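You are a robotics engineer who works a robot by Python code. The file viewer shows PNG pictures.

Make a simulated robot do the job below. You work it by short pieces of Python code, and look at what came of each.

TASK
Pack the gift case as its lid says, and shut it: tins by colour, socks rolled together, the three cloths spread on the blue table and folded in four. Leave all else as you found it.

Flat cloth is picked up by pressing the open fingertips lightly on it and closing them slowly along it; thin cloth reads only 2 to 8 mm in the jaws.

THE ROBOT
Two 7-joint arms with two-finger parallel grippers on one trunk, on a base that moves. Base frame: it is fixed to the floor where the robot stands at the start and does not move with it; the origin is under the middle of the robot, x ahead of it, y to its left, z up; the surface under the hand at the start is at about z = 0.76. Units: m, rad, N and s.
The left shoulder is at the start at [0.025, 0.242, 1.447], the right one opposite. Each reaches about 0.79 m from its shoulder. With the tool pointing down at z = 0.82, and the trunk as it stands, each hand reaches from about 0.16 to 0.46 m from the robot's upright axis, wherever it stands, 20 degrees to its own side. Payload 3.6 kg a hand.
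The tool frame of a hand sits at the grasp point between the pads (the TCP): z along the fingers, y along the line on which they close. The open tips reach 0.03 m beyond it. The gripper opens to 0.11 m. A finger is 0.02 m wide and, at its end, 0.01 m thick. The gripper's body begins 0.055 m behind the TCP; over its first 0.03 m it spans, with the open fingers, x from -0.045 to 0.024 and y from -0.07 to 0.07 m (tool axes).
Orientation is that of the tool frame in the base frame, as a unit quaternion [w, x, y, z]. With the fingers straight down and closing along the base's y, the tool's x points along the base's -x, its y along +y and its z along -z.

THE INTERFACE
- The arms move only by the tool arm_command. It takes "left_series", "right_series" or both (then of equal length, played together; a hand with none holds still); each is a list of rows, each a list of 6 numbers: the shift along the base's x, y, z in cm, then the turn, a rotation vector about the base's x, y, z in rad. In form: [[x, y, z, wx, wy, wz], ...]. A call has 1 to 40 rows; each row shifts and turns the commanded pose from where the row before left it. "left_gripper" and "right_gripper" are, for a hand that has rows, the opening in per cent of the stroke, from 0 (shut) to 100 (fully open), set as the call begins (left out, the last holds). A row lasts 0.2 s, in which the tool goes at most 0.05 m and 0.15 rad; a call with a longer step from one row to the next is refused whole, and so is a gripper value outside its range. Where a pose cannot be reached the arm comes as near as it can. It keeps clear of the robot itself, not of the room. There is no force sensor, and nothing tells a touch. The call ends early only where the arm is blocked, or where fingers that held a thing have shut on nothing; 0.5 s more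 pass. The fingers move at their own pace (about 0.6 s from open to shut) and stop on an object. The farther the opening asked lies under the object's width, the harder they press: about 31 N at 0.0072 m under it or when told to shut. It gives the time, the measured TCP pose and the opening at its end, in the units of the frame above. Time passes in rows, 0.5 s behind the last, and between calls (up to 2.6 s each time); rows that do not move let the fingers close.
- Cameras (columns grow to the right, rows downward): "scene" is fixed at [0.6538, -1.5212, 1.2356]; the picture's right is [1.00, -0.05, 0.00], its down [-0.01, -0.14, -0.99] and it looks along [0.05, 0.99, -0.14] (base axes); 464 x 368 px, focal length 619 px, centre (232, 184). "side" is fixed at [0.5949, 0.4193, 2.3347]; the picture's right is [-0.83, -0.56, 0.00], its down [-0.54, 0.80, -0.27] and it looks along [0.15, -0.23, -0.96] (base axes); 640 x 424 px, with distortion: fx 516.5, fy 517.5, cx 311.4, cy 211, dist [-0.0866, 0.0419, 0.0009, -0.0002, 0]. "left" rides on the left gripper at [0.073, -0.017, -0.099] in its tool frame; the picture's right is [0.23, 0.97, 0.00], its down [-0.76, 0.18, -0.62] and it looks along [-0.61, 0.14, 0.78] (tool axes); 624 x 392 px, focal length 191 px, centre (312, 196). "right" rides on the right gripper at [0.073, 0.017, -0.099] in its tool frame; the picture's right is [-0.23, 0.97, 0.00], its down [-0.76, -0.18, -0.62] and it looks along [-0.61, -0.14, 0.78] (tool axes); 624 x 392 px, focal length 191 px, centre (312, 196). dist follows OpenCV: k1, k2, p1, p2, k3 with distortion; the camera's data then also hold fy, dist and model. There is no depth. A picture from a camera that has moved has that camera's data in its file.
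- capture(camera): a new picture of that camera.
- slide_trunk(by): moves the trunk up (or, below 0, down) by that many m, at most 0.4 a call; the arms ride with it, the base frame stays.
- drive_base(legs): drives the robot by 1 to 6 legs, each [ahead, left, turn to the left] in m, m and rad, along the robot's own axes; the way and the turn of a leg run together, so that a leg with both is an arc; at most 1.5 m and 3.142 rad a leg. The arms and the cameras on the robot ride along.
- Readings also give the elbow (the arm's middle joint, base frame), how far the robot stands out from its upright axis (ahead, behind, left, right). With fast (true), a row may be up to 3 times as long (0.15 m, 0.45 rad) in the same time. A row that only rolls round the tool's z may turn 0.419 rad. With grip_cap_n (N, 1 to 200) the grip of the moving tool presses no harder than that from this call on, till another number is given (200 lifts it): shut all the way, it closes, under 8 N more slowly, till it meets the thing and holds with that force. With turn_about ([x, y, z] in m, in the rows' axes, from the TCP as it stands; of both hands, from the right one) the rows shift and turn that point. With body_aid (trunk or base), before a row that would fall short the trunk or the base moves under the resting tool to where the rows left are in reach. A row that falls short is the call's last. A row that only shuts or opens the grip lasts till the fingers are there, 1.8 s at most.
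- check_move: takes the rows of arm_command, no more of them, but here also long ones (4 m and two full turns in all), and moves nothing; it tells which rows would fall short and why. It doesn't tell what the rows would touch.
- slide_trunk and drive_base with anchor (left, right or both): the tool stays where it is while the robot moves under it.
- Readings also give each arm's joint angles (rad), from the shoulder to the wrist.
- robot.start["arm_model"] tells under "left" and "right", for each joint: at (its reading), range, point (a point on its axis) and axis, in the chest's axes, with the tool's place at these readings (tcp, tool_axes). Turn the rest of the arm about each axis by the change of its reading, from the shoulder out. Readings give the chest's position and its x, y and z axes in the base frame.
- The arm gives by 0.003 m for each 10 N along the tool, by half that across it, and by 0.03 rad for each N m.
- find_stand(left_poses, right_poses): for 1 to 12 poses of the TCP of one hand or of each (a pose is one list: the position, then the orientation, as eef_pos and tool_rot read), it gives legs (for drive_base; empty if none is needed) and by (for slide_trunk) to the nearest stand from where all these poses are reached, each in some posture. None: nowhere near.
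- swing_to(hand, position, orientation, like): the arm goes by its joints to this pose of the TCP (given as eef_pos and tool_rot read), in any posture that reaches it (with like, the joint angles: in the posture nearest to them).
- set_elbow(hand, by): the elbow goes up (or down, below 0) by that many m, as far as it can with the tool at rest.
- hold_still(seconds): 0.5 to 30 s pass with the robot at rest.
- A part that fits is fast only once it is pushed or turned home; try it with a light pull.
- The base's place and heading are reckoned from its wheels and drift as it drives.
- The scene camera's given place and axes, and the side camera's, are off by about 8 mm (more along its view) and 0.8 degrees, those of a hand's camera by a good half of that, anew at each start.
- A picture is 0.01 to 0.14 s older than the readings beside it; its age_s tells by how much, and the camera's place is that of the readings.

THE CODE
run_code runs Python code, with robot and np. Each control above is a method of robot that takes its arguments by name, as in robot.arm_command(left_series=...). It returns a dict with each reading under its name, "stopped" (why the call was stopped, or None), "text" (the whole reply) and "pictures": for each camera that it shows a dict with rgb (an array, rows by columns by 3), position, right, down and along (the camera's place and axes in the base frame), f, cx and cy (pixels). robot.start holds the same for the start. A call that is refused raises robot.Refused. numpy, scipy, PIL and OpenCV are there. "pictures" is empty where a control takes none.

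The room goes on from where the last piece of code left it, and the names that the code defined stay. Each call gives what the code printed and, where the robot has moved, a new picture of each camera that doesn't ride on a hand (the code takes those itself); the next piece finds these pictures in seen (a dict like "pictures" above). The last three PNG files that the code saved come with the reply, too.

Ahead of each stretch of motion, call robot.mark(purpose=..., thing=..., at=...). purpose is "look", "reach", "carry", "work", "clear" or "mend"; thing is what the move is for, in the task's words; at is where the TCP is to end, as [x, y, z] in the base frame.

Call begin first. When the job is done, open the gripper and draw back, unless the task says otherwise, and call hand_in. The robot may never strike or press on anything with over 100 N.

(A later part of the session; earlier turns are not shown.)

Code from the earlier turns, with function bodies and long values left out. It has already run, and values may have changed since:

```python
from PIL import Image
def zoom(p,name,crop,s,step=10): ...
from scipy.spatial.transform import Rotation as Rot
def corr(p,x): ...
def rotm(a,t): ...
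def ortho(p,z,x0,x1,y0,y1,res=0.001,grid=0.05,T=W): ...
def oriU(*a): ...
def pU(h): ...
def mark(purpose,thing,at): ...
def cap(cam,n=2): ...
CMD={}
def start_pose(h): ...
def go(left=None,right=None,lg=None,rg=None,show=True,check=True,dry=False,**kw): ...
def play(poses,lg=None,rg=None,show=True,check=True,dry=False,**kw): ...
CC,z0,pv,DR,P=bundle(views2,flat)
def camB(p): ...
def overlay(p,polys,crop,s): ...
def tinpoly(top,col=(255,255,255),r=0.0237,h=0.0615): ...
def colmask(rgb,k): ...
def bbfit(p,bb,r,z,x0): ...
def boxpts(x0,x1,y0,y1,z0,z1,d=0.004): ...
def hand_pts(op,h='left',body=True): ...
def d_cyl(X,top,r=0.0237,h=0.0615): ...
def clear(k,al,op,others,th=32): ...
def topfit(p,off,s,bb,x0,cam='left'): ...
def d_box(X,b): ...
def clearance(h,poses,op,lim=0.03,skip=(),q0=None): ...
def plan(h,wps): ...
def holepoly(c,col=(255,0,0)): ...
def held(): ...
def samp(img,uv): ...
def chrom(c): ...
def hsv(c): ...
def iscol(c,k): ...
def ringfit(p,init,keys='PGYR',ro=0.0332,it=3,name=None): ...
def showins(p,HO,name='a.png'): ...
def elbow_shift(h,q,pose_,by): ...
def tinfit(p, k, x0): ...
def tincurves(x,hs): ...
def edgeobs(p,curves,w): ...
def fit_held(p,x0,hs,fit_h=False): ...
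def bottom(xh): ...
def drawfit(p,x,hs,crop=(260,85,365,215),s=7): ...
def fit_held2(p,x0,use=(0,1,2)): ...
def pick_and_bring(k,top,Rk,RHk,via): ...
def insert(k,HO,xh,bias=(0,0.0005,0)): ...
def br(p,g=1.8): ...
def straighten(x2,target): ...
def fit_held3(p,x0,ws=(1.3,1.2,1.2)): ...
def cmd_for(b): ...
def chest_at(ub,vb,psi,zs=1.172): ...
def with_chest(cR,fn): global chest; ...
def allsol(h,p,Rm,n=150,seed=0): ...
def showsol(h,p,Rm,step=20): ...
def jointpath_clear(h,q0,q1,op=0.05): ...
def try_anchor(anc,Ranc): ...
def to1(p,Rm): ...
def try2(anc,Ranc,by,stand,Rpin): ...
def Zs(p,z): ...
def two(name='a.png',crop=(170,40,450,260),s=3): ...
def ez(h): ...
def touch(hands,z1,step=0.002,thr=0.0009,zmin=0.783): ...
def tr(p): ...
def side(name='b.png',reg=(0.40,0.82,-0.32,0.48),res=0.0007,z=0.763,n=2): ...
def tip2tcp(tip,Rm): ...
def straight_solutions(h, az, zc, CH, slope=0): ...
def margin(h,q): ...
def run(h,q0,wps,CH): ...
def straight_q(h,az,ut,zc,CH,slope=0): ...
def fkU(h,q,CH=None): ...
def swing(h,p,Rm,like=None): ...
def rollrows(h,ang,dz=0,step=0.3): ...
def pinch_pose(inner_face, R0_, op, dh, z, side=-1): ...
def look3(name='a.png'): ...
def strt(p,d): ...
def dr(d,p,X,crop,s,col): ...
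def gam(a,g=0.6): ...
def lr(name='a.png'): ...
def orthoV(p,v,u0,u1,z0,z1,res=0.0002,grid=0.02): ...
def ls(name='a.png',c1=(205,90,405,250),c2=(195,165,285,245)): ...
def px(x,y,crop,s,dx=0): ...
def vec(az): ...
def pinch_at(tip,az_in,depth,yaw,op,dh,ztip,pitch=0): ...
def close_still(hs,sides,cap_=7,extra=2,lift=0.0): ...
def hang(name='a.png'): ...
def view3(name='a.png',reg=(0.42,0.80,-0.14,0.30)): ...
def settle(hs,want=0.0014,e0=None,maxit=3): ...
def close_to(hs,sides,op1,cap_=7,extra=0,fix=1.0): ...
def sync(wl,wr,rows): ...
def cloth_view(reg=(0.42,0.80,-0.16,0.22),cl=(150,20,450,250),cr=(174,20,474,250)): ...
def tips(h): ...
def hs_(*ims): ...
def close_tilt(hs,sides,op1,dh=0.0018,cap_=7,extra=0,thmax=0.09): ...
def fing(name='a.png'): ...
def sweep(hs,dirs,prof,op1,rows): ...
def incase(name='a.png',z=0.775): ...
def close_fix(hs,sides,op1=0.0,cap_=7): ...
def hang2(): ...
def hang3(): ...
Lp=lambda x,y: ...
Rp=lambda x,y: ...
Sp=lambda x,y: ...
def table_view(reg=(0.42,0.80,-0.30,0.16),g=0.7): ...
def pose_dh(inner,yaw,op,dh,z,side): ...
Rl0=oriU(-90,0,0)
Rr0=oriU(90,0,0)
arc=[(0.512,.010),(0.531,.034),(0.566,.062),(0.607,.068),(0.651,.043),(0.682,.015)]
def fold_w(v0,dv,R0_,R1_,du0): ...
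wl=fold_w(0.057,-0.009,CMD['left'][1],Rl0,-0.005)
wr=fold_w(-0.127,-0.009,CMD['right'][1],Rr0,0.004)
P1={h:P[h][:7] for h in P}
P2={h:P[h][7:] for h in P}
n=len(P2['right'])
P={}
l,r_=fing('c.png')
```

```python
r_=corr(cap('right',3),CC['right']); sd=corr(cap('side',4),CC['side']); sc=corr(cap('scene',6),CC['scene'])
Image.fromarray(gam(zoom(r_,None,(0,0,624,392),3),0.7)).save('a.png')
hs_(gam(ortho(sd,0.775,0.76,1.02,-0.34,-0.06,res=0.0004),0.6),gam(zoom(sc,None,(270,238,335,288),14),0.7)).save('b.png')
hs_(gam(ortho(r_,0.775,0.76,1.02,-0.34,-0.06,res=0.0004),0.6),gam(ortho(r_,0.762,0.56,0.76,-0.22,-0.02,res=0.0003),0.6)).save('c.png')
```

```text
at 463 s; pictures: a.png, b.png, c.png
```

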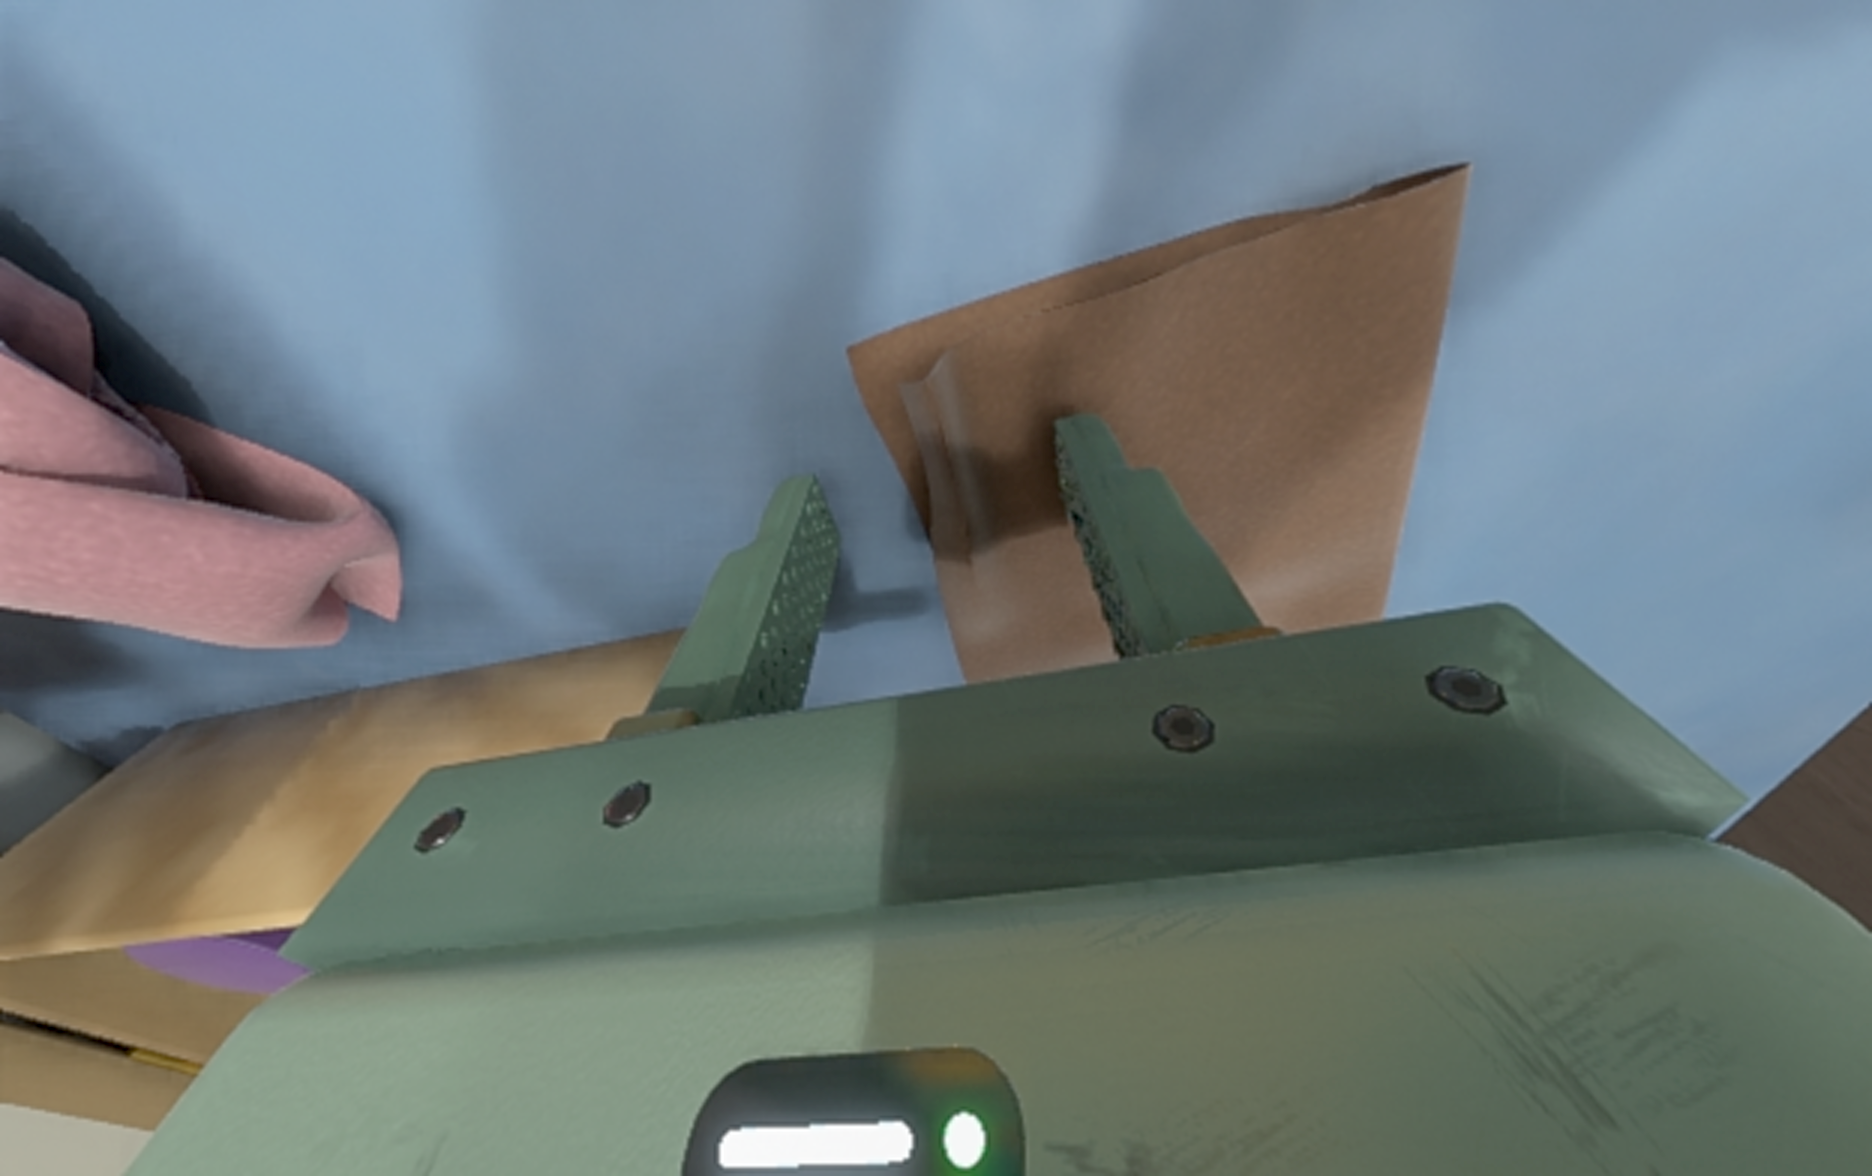

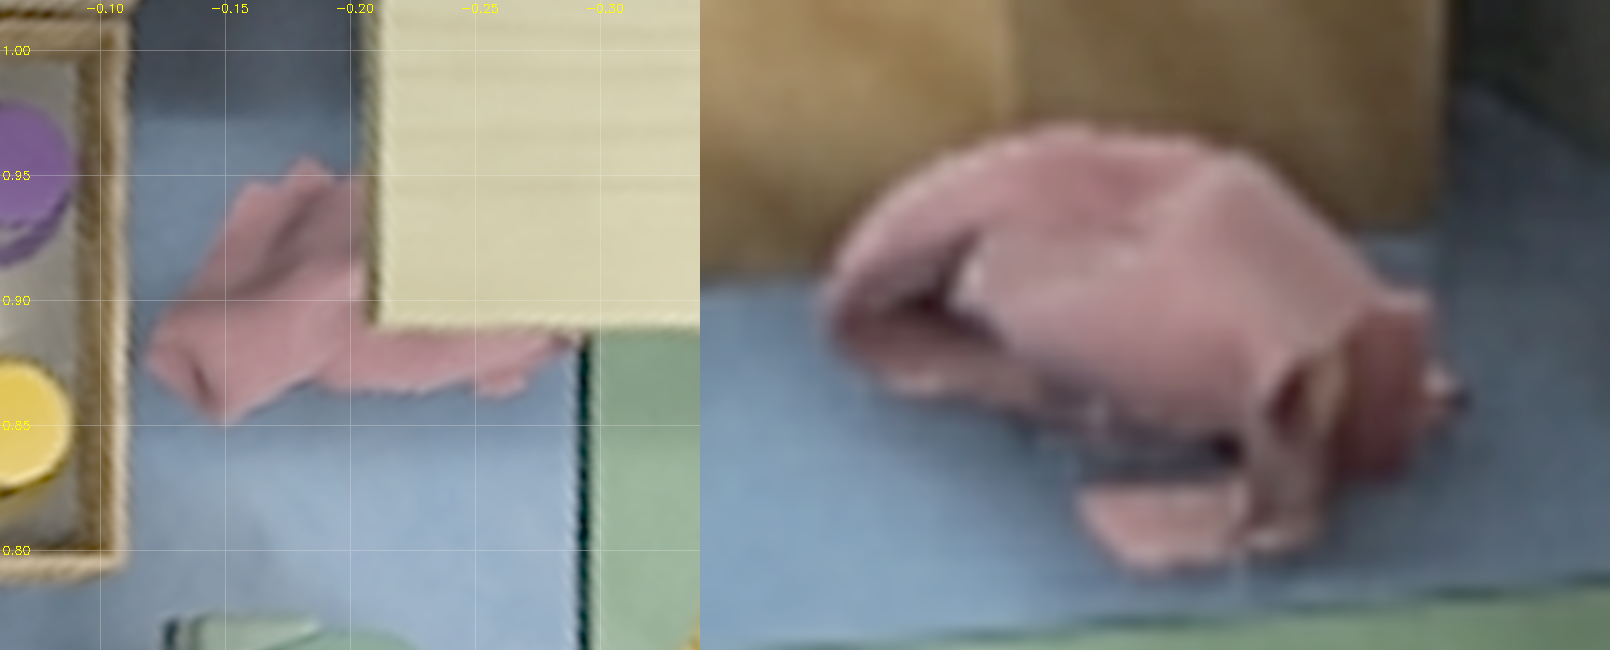

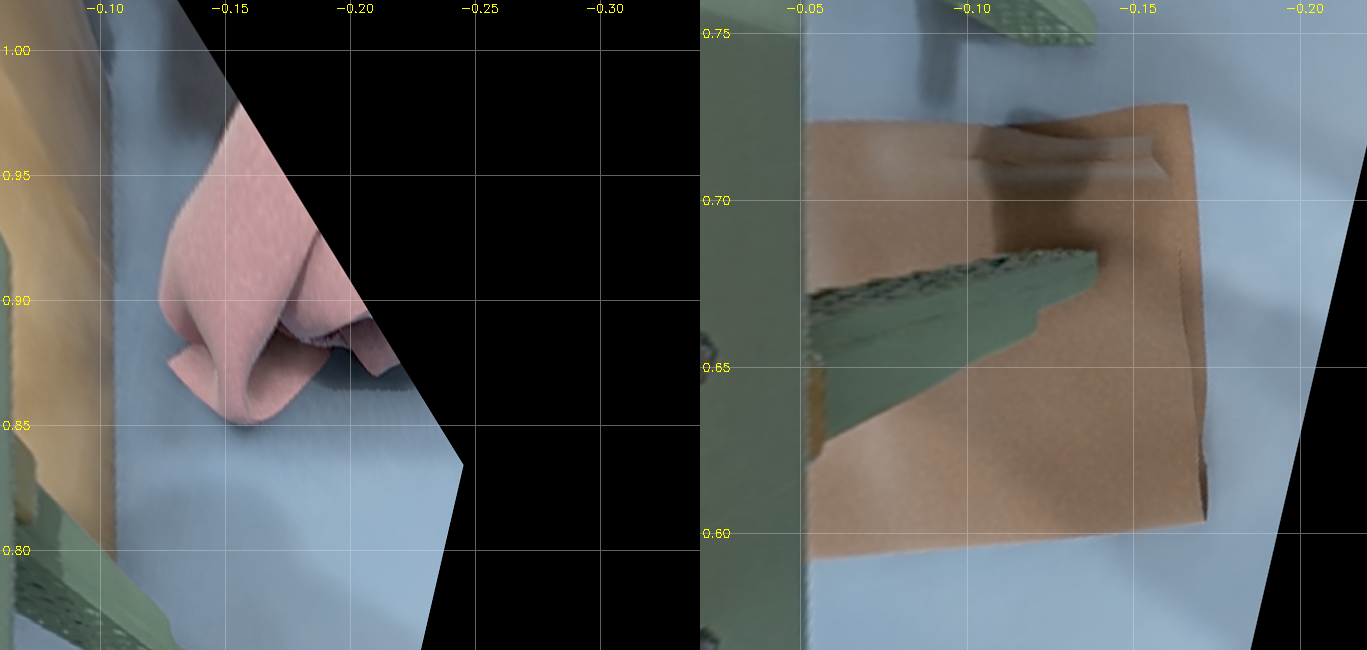

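```python
def tiltU(yaw,t,az=0): return rotm(np.cross([0,0,-1],vec(az)),np.radians(t))@oriU(yaw,0,0)
print(tiltU(180,25)[:,2].round(2),tiltU(180,25)[:,0].round(2))
pl,Rl,sl=pinch_at((0.669,-0.170),90,0.042,-180,0.046,0.0028,0.7618); print(pl,sl,Rl[:,1].round(2))
wl=[([0.699,0.048,0.83],oriU(-96,0,0)),([0.68,-0.04,0.845],oriU(-140,0,0)),(pl+[0,0.01,0.035],Rl),(pl+[0,0,0.02],Rl)]
wr=[([0.716,-0.14,0.832],oriU(94,0,0)),([0.755,-0.235,0.862],tiltU(135,10)),([0.808,-0.278,0.868],tiltU(174,23)),([0.815,-0.28,0.865],tiltU(180,25))]
P=sync(wl,wr,[2,6,6,2])
play(P,dry=True)
for h in P:
    c=clearance(h,P[h],0.05); print(h,np.array([x[2][3] for x in c[::5]]).round(2))
print([round(np.linalg.norm((a[0]-a[1][:,2]*0.19)-(b[0]-b[1][:,2]*0.19)),3) for a,b in zip(P['left'],P['right'])])
```

```text
[ 0.42  0.   -0.91] [ 0.91 -0.    0.42]
[ 0.669  -0.1524  0.7907] -1 [ 0.   -1.   -0.05]
CHECK 16 rows: every row is in reach
left 16 rows; ik err 0.0002 end q [ 1.47 -0.   -1.78  1.25 -2.25  1.6   0.79] elbow [0.56 0.09 1.08] {('table', 'hand'): (0.02, 15)}
left [[0.51 0.26 1.06]
 [0.53 0.23 1.08]
 [0.56 0.16 1.09]
 [0.56 0.09 1.08]]
right 16 rows; ik err 0.0002 end q [ 1.21  0.5  -1.19  1.45  1.24 -1.61 -1.74] elbow [ 0.53 -0.49  1.04] {('table', 'hand'): (0.025, 0), ('shelf2', 'arm'): (0.019, 13), ('shelf2', 'hand'): (0.019, 15)}
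right [[ 0.55 -0.37  1.02]
 [ 0.55 -0.43  1.03]
 [ 0.54 -0.47  1.03]
 [ 0.53 -0.49  1.04]]
[np.float64(0.186), np.float64(0.189), np.float64(0.189), np.float64(0.189), np.float64(0.191), np.float64(0.193), np.float64(0.196), np.float64(0.2), np.float64(0.188), np.float64(0.177), np.float64(0.167), np.float64(0.158), np.float64(0.151), np.float64(0.145), np.float64(0.142), np.float64(0.14)]
at 463 s; pictures: scene, side
```

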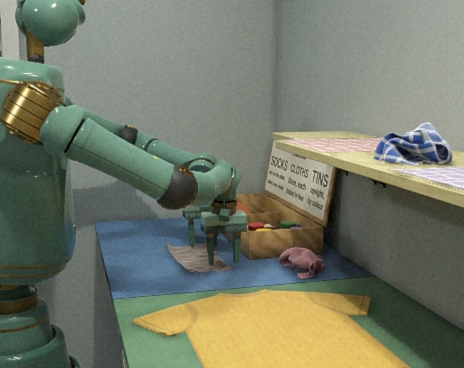

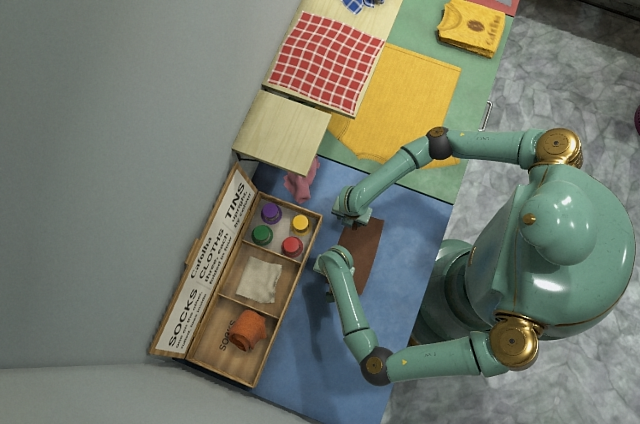

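```python
wr=[([0.716,-0.142,0.832],oriU(94,0,0)),([0.745,-0.245,0.85],tiltU(135,10)),([0.795,-0.298,0.846],tiltU(174,23)),([0.802,-0.30,0.843],tiltU(180,25))]
P=sync(wl,wr,[2,6,6,2])
c=clearance('right',P['right'],0.05)
print([round(np.linalg.norm((a[0]-a[1][:,2]*0.19)-(b[0]-b[1][:,2]*0.19)),3) for a,b in zip(P['left'],P['right'])][-4:])
mark('reach','brown cloth',pl)
play(P,lg=0.046,rg=0.046)
l=corr(cap('left',3),CC['left']); r_=corr(cap('right',3),CC['right']); RP1=r_
Image.fromarray(gam(zoom(r_,None,(60,0,560,250),3),0.7)).save('a.png')
hs_(gam(ortho(l,0.763,0.56,0.76,-0.22,-0.02,res=0.0003),0.6),gam(zoom(l,None,(212,60,412,230),4),0.7)).save('c.png')
```

```text
right 16 rows; ik err 0.0002 end q [ 1.16  0.56 -1.2   1.5   1.2  -1.55 -1.75] elbow [ 0.52 -0.51  1.03] {('table', 'hand'): (0.025, 0)}
[np.float64(0.161), np.float64(0.155), np.float64(0.152), np.float64(0.149)]
left err mm [-2.5  1.6  1.6] rot [ 0.     0.001 -0.002]
right err mm [-0.5  1.6  0.6] rot [ 0.004 -0.004  0.006]
t 466.8 base [ 0.1876 -0.1346] 2.0 chest [ 0.2473 -0.1315  1.1721] out [0.65, 0.31, 0.3, 0.46]
  left [ 0.6665 -0.1508  0.8123] z [-0.    0.05 -1.  ] y [-0.   -1.   -0.05] open 0.0462 elbow [0.56 0.1  1.08] q [ 1.48  0.01 -1.78  1.27 -2.25  1.61  0.8 ]
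  right [ 0.8015 -0.2984  0.8436] z [ 0.43  0.01 -0.9 ] y [ 0.01 -1.   -0.  ] open 0.0462 elbow [ 0.52 -0.51  1.03] q [ 1.16  0.57 -1.21  1.52  1.2  -1.55 -1.75]
at 467 s; pictures: scene, side, a.png, c.png
```

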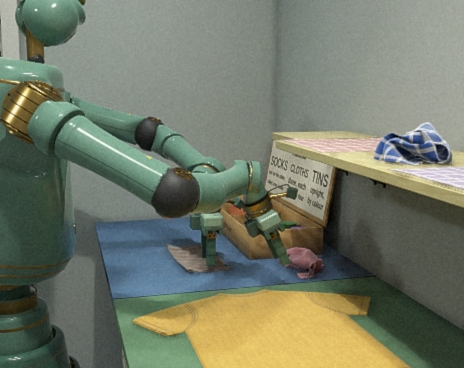

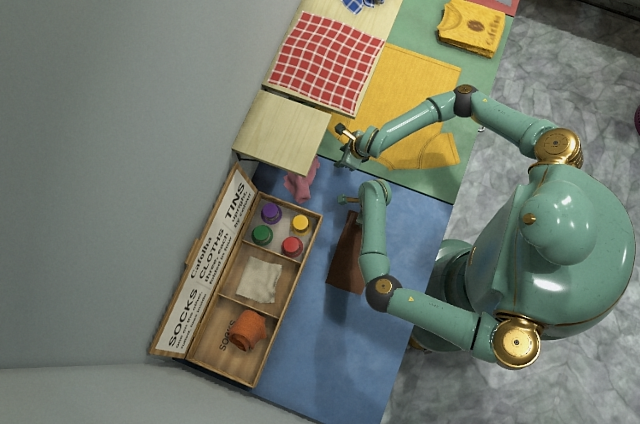

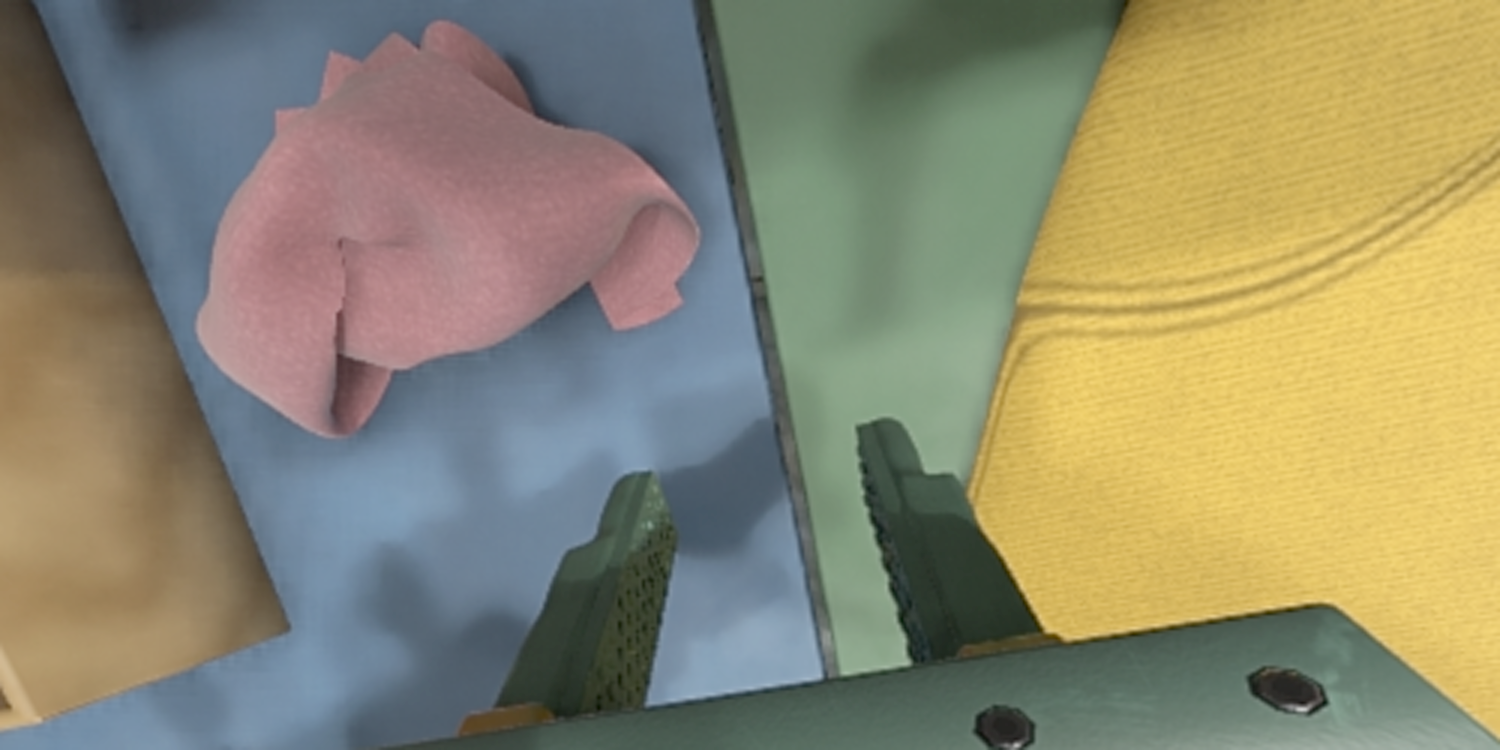

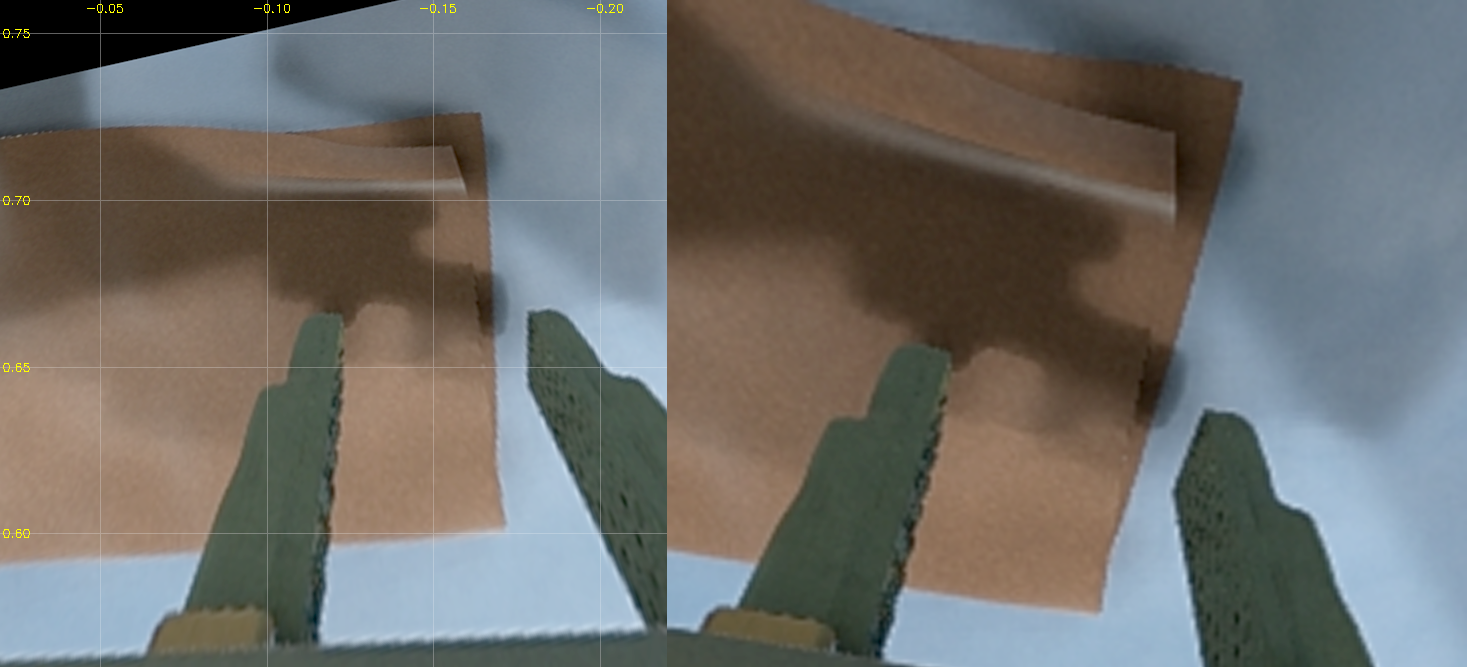

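```python
pl=pl+[0.001,-0.0005,0]
go(left=[(pl+[0,0,0.006],Rl,0.008),(pl,Rl,0.003)],show=False)
print(ez('left'),pU('left'))
settle(['left'],want=0.0025,e0={'left':0.0008})
close_tilt(['left'],{'left':sl},0.026,0.0028)
l=corr(cap('left',3),CC['left']); sc=corr(cap('scene',4),CC['scene'])
hs_(gam(zoom(l,None,(212,60,412,230),4),0.7),gam(zoom(sc,None,(160,230,240,285),12),0.7)).save('c.png')
```

```text
0.002045323602375082 [ 0.6674 -0.1514  0.7927]
give mm {'left': np.float64(1.2)}
give mm {'left': np.float64(2.4)}
left err mm [-3.   0.3  3.1] rot [-0.013  0.002 -0.004]
t 470.3 base [ 0.1876 -0.1346] 2.0 chest [ 0.2471 -0.1317  1.1721] out [0.65, 0.31, 0.3, 0.46]
  left [ 0.667  -0.1434  0.7926] z [-0.    0.06 -1.  ] y [-0.   -1.   -0.06] open 0.0264 elbow [0.56 0.1  1.07] q [ 1.45  0.01 -1.8   1.24 -2.26  1.58  0.8 ]
  right [ 0.8012 -0.2988  0.8438] z [ 0.43  0.01 -0.9 ] y [ 0.   -1.   -0.01] open 0.0462 elbow [ 0.52 -0.51  1.03] q [ 1.16  0.57 -1.21  1.52  1.2  -1.55 -1.74]
at 470 s; pictures: scene, side, c.png
```

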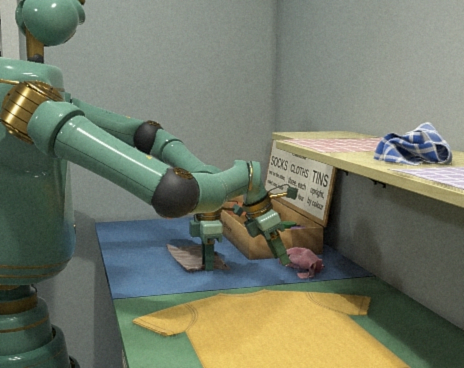

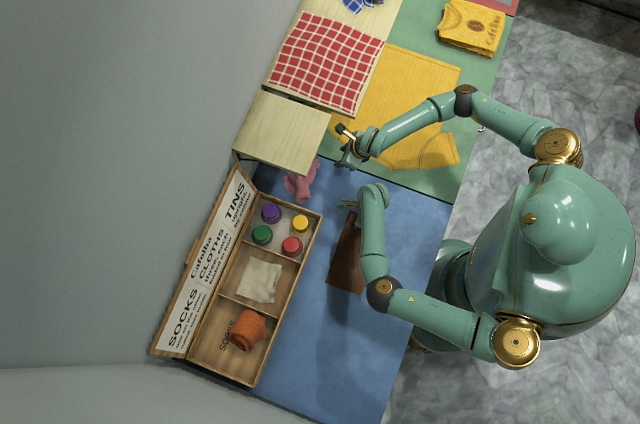

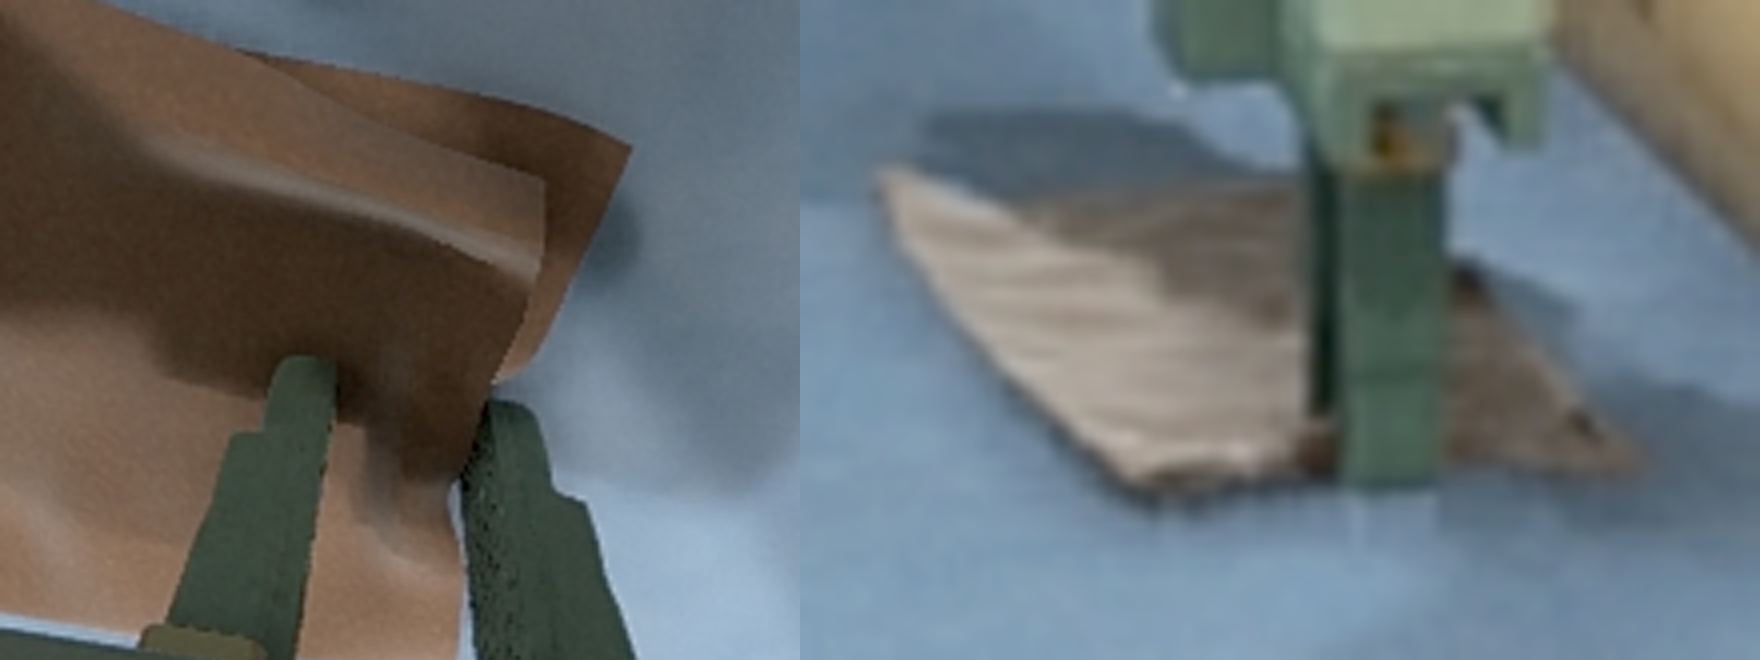

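```python
close_tilt(['left'],{'left':sl},0.0,0.0028)
l=corr(cap('left',3),CC['left']); sc=corr(cap('scene',4),CC['scene']); sd=corr(cap('side',3),CC['side'])
hs_(gam(zoom(l,None,(180,40,412,230),4),0.7),gam(zoom(sc,None,(160,230,240,285),12),0.7)).save('c.png')
Image.fromarray(gam(ortho(sd,0.762,0.54,0.78,-0.22,0.14,res=0.0004),0.6)).save('b.png')
```

```text
left err mm [-2.6  1.6  2.2] rot [-0.002 -0.003 -0.002]
t 472.7 base [ 0.1876 -0.1346] 2.0 chest [ 0.2472 -0.1313  1.1721] out [0.65, 0.31, 0.3, 0.46]
  left [ 0.6674 -0.1319  0.7924] z [ 0.    0.09 -1.  ] y [-0.   -1.   -0.09] open 0.0051 elbow [0.56 0.1  1.08] q [ 1.46  0.03 -1.82  1.26 -2.27  1.59  0.8 ]
  right [ 0.8013 -0.2985  0.8438] z [ 0.43  0.01 -0.9 ] y [ 0.   -1.   -0.01] open 0.0462 elbow [ 0.52 -0.51  1.03] q [ 1.16  0.57 -1.21  1.52  1.2  -1.55 -1.74]
at 473 s; pictures: scene, side, c.png, b.png
```

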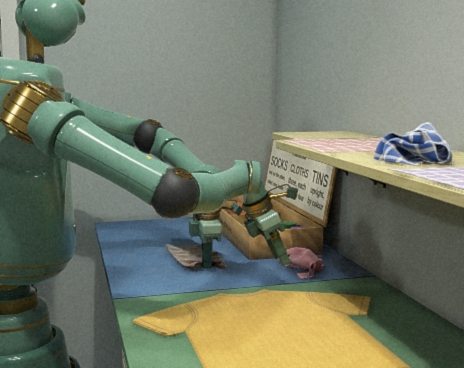

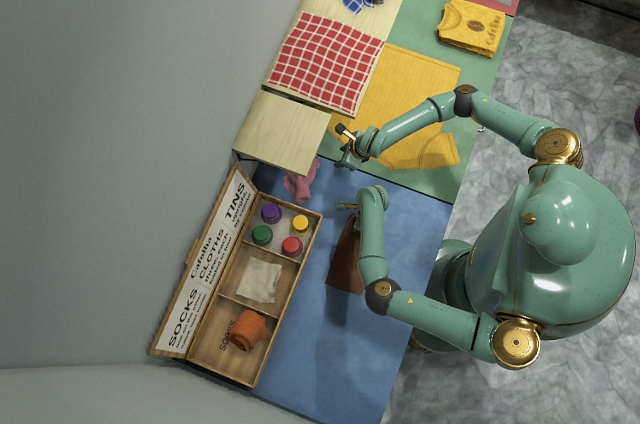

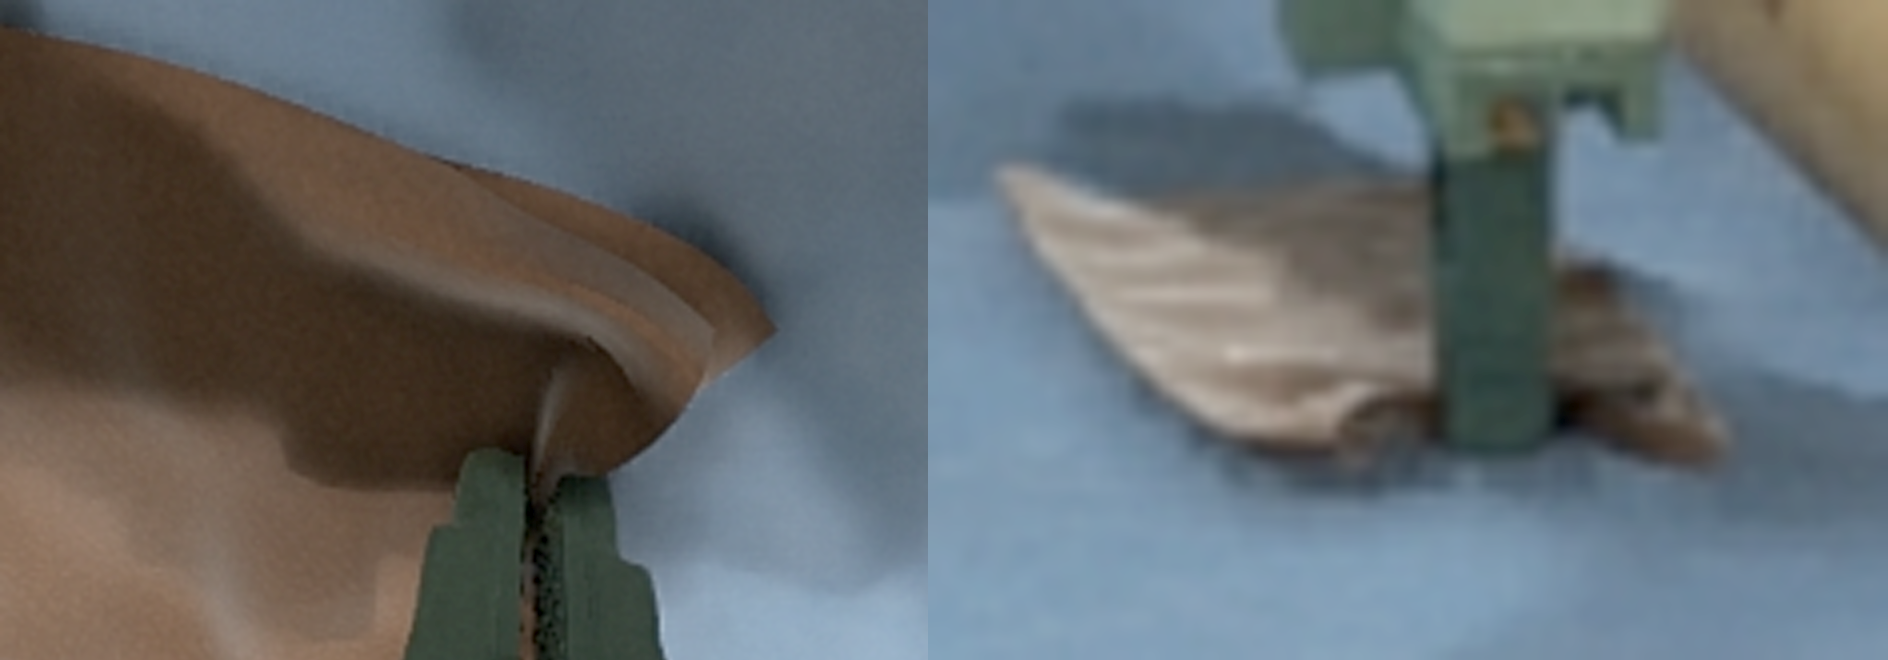

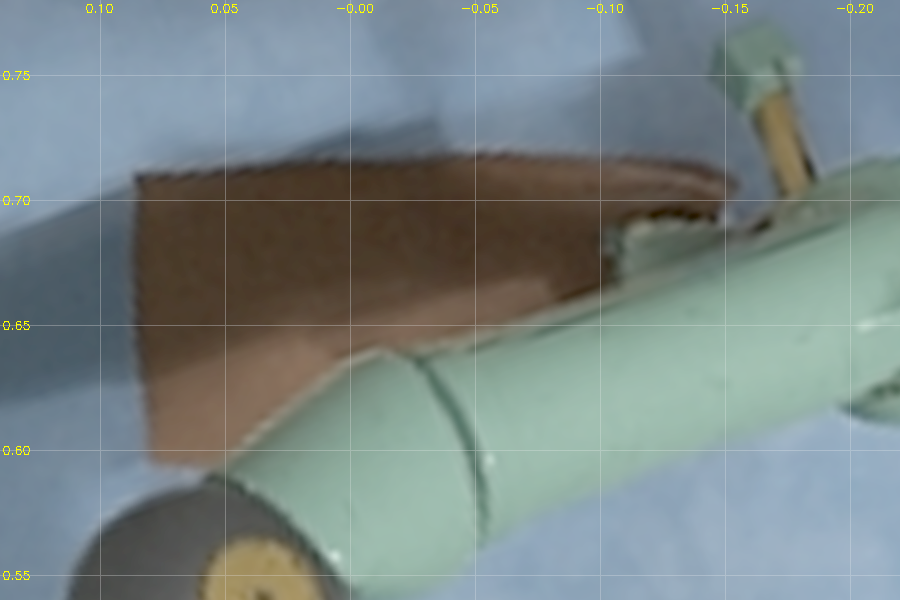

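```python
p,Rm=start_pose('left'); tip=p+Rm[:,2]*0.03; print(tip)
arc2=[(0,.009),(.018,.035),(.054,.065),(.098,.072),(.147,.047),(.180,.018)]
w=[]
for k,(a,dz) in enumerate(arc2):
    f=k/5; R1=oriU(-180+2.5*f,0,0); Rk=R1 if k>1 else Rot.from_rotvec(Rot.from_matrix(R1@Rm.T).as_rotvec()*(k+1)/3).as_matrix()@Rm
    w.append(([tip[0]-0.008*f,tip[1]+a,0.79+dz],Rk,0.016))
mark('work','brown cloth',w[-1][0])
go(left=w,lg=0.0,grip_cap_n=10)
l=corr(cap('left',3),CC['left']); sc=corr(cap('scene',4),CC['scene']); sd=corr(cap('side',3),CC['side'])
hs_(gam(zoom(l,None,(180,20,470,230),4),0.7),gam(zoom(sc,None,(150,220,230,275),10),0.7)).save('c.png')
hs_(gam(ortho(sd,0.762,0.56,0.76,-0.10,0.14,res=0.0003),0.6),gam(ortho(l,0.763,0.56,0.76,-0.10,0.14,res=0.0003),0.6)).save('b.png')
```

```text
[ 0.67   -0.1308  0.7603]
left err mm [-2.7  1.9  0.9] rot [ 0.002 -0.002 -0.004]
t 476.2 base [ 0.1876 -0.1346] 2.0 chest [ 0.2473 -0.1313  1.1721] out [0.65, 0.31, 0.47, 0.46]
  left [0.6593 0.051  0.8089] z [ 0.  0. -1.] y [ 0.04 -1.   -0.  ] open 0.0039 elbow [0.51 0.28 1.1 ] q [ 1.49  0.63 -1.79  1.7  -2.25  1.48  0.72]
  right [ 0.8014 -0.2984  0.8438] z [ 0.43  0.01 -0.9 ] y [ 0.   -1.   -0.01] open 0.0462 elbow [ 0.52 -0.51  1.03] q [ 1.16  0.57 -1.21  1.52  1.2  -1.55 -1.74]
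at 476 s; pictures: scene, side, c.png, b.png
```

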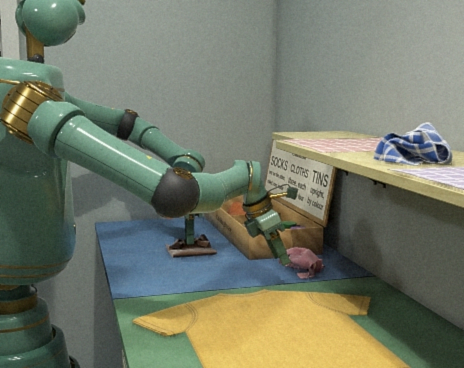

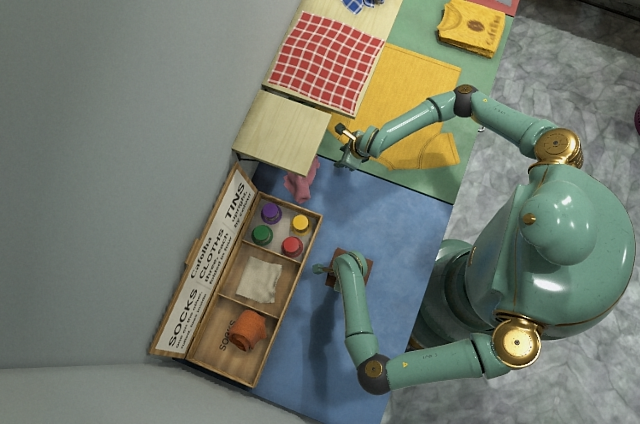

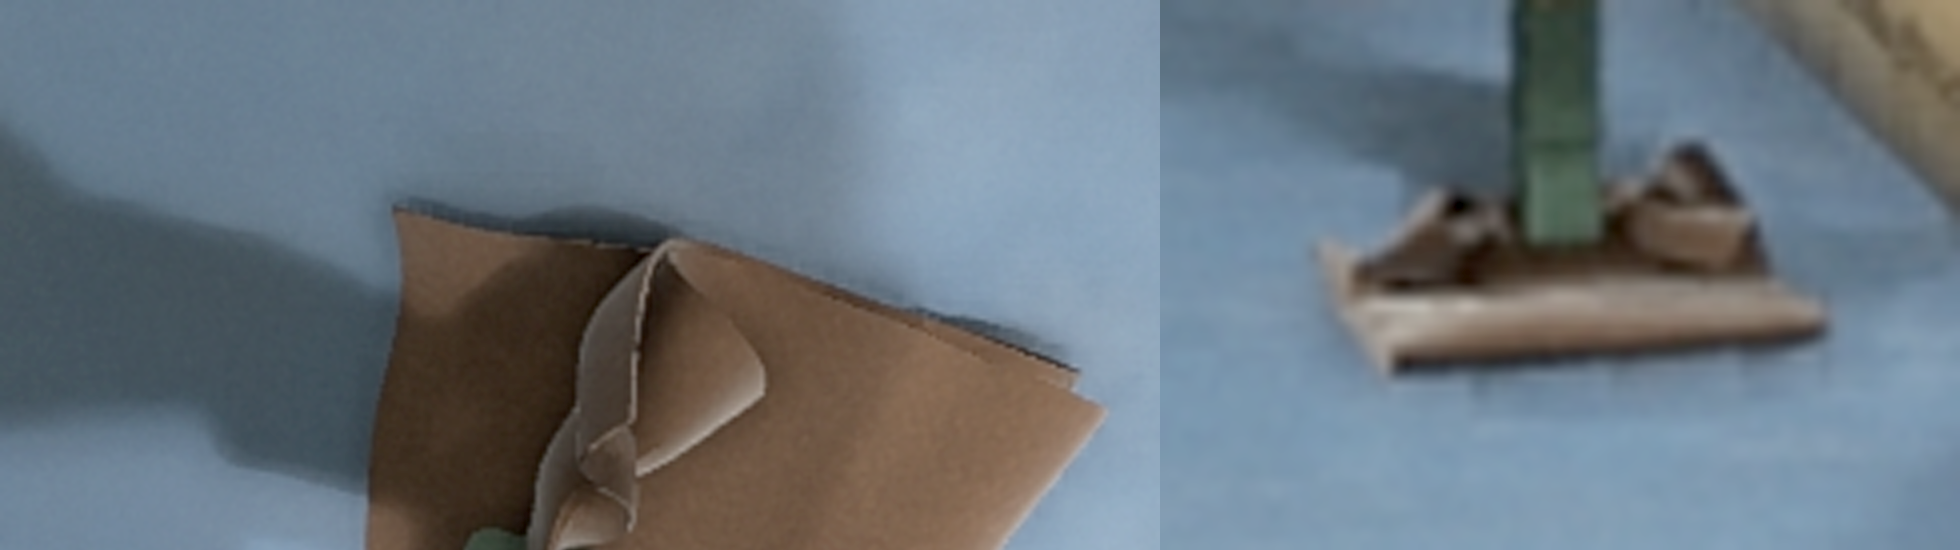

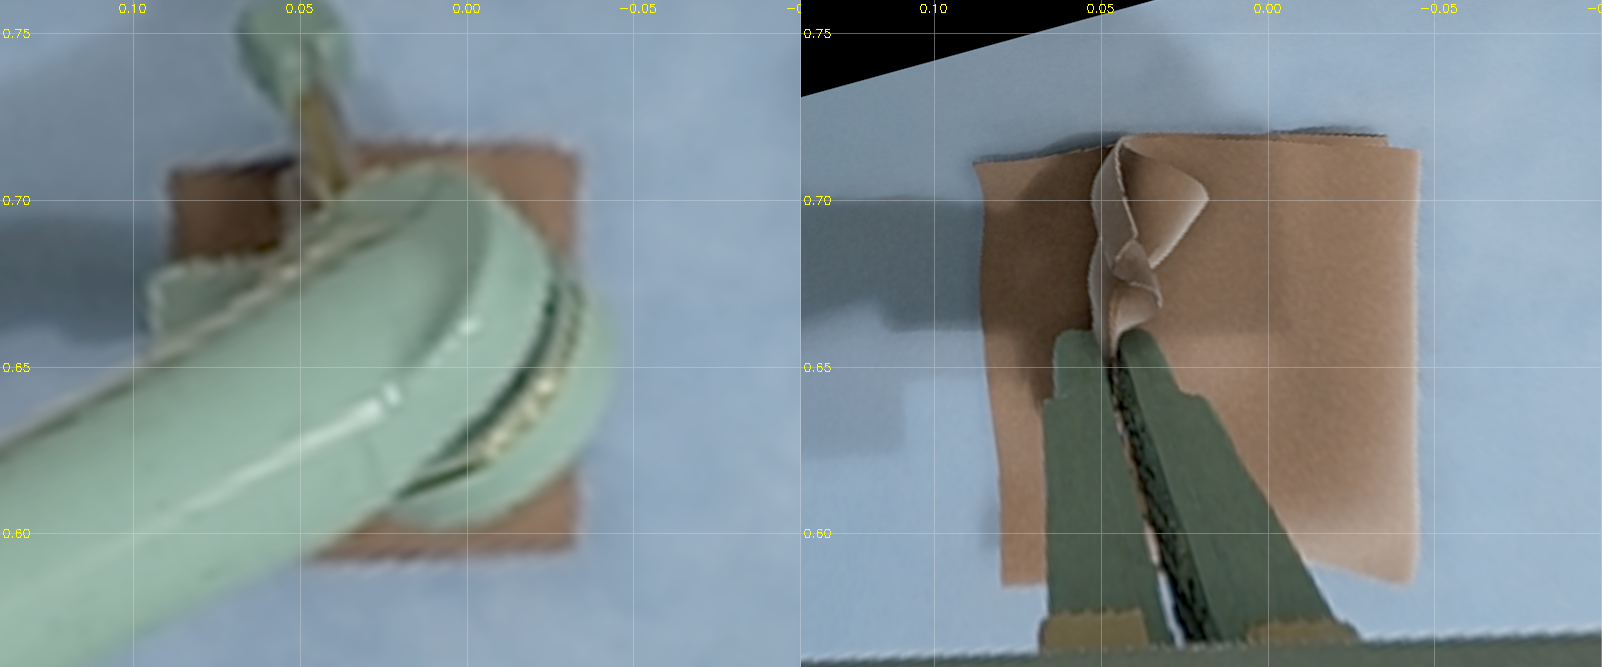

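```python
p,Rm=start_pose('left')
play({'left':[(p+[0,0.005,-0.003],Rm),(p+[0,0.010,-0.006],Rm),(p+[0,0.011,-0.008],Rm)]},show=False)
p,Rm=start_pose('left')
play({'left':[(p+[0,0.022*f,0],Rm) for f in(0.5,1,1)]},lg=0.048,grip_cap_n=20)
def lview(reg=(0.56,0.76,-0.08,0.14),cs=(150,220,230,275)):
    l=corr(cap('left',3),CC['left']); sc=corr(cap('scene',4),CC['scene']); sd=corr(cap('side',3),CC['side'])
    hs_(gam(zoom(l,None,(190,40,490,240),3),0.7),gam(zoom(sc,None,cs,10),0.7)).save('c.png')
    hs_(gam(ortho(sd,0.762,*reg,res=0.0003),0.6),gam(ortho(l,0.764,*reg,res=0.0003),0.6)).save('b.png'); return l,sc,sd
l,sc,sd=lview()
```

```text
left err mm [-2.7  2.1  1.6] rot [ 0.002 -0.    -0.004]
t 478.0 base [ 0.1876 -0.1346] 2.0 chest [ 0.2473 -0.1314  1.1721] out [0.65, 0.31, 0.49, 0.46]
  left [0.6593 0.0843 0.8016] z [ 0.  0. -1.] y [ 0.04 -1.   -0.  ] open 0.048 elbow [0.5 0.3 1.1] q [ 1.48  0.7  -1.8   1.7  -2.24  1.44  0.66]
  right [ 0.8014 -0.2985  0.8437] z [ 0.43  0.01 -0.9 ] y [ 0.   -1.   -0.01] open 0.0462 elbow [ 0.52 -0.51  1.03] q [ 1.16  0.57 -1.21  1.52  1.2  -1.55 -1.74]
at 478 s; pictures: scene, side, c.png, b.png
```

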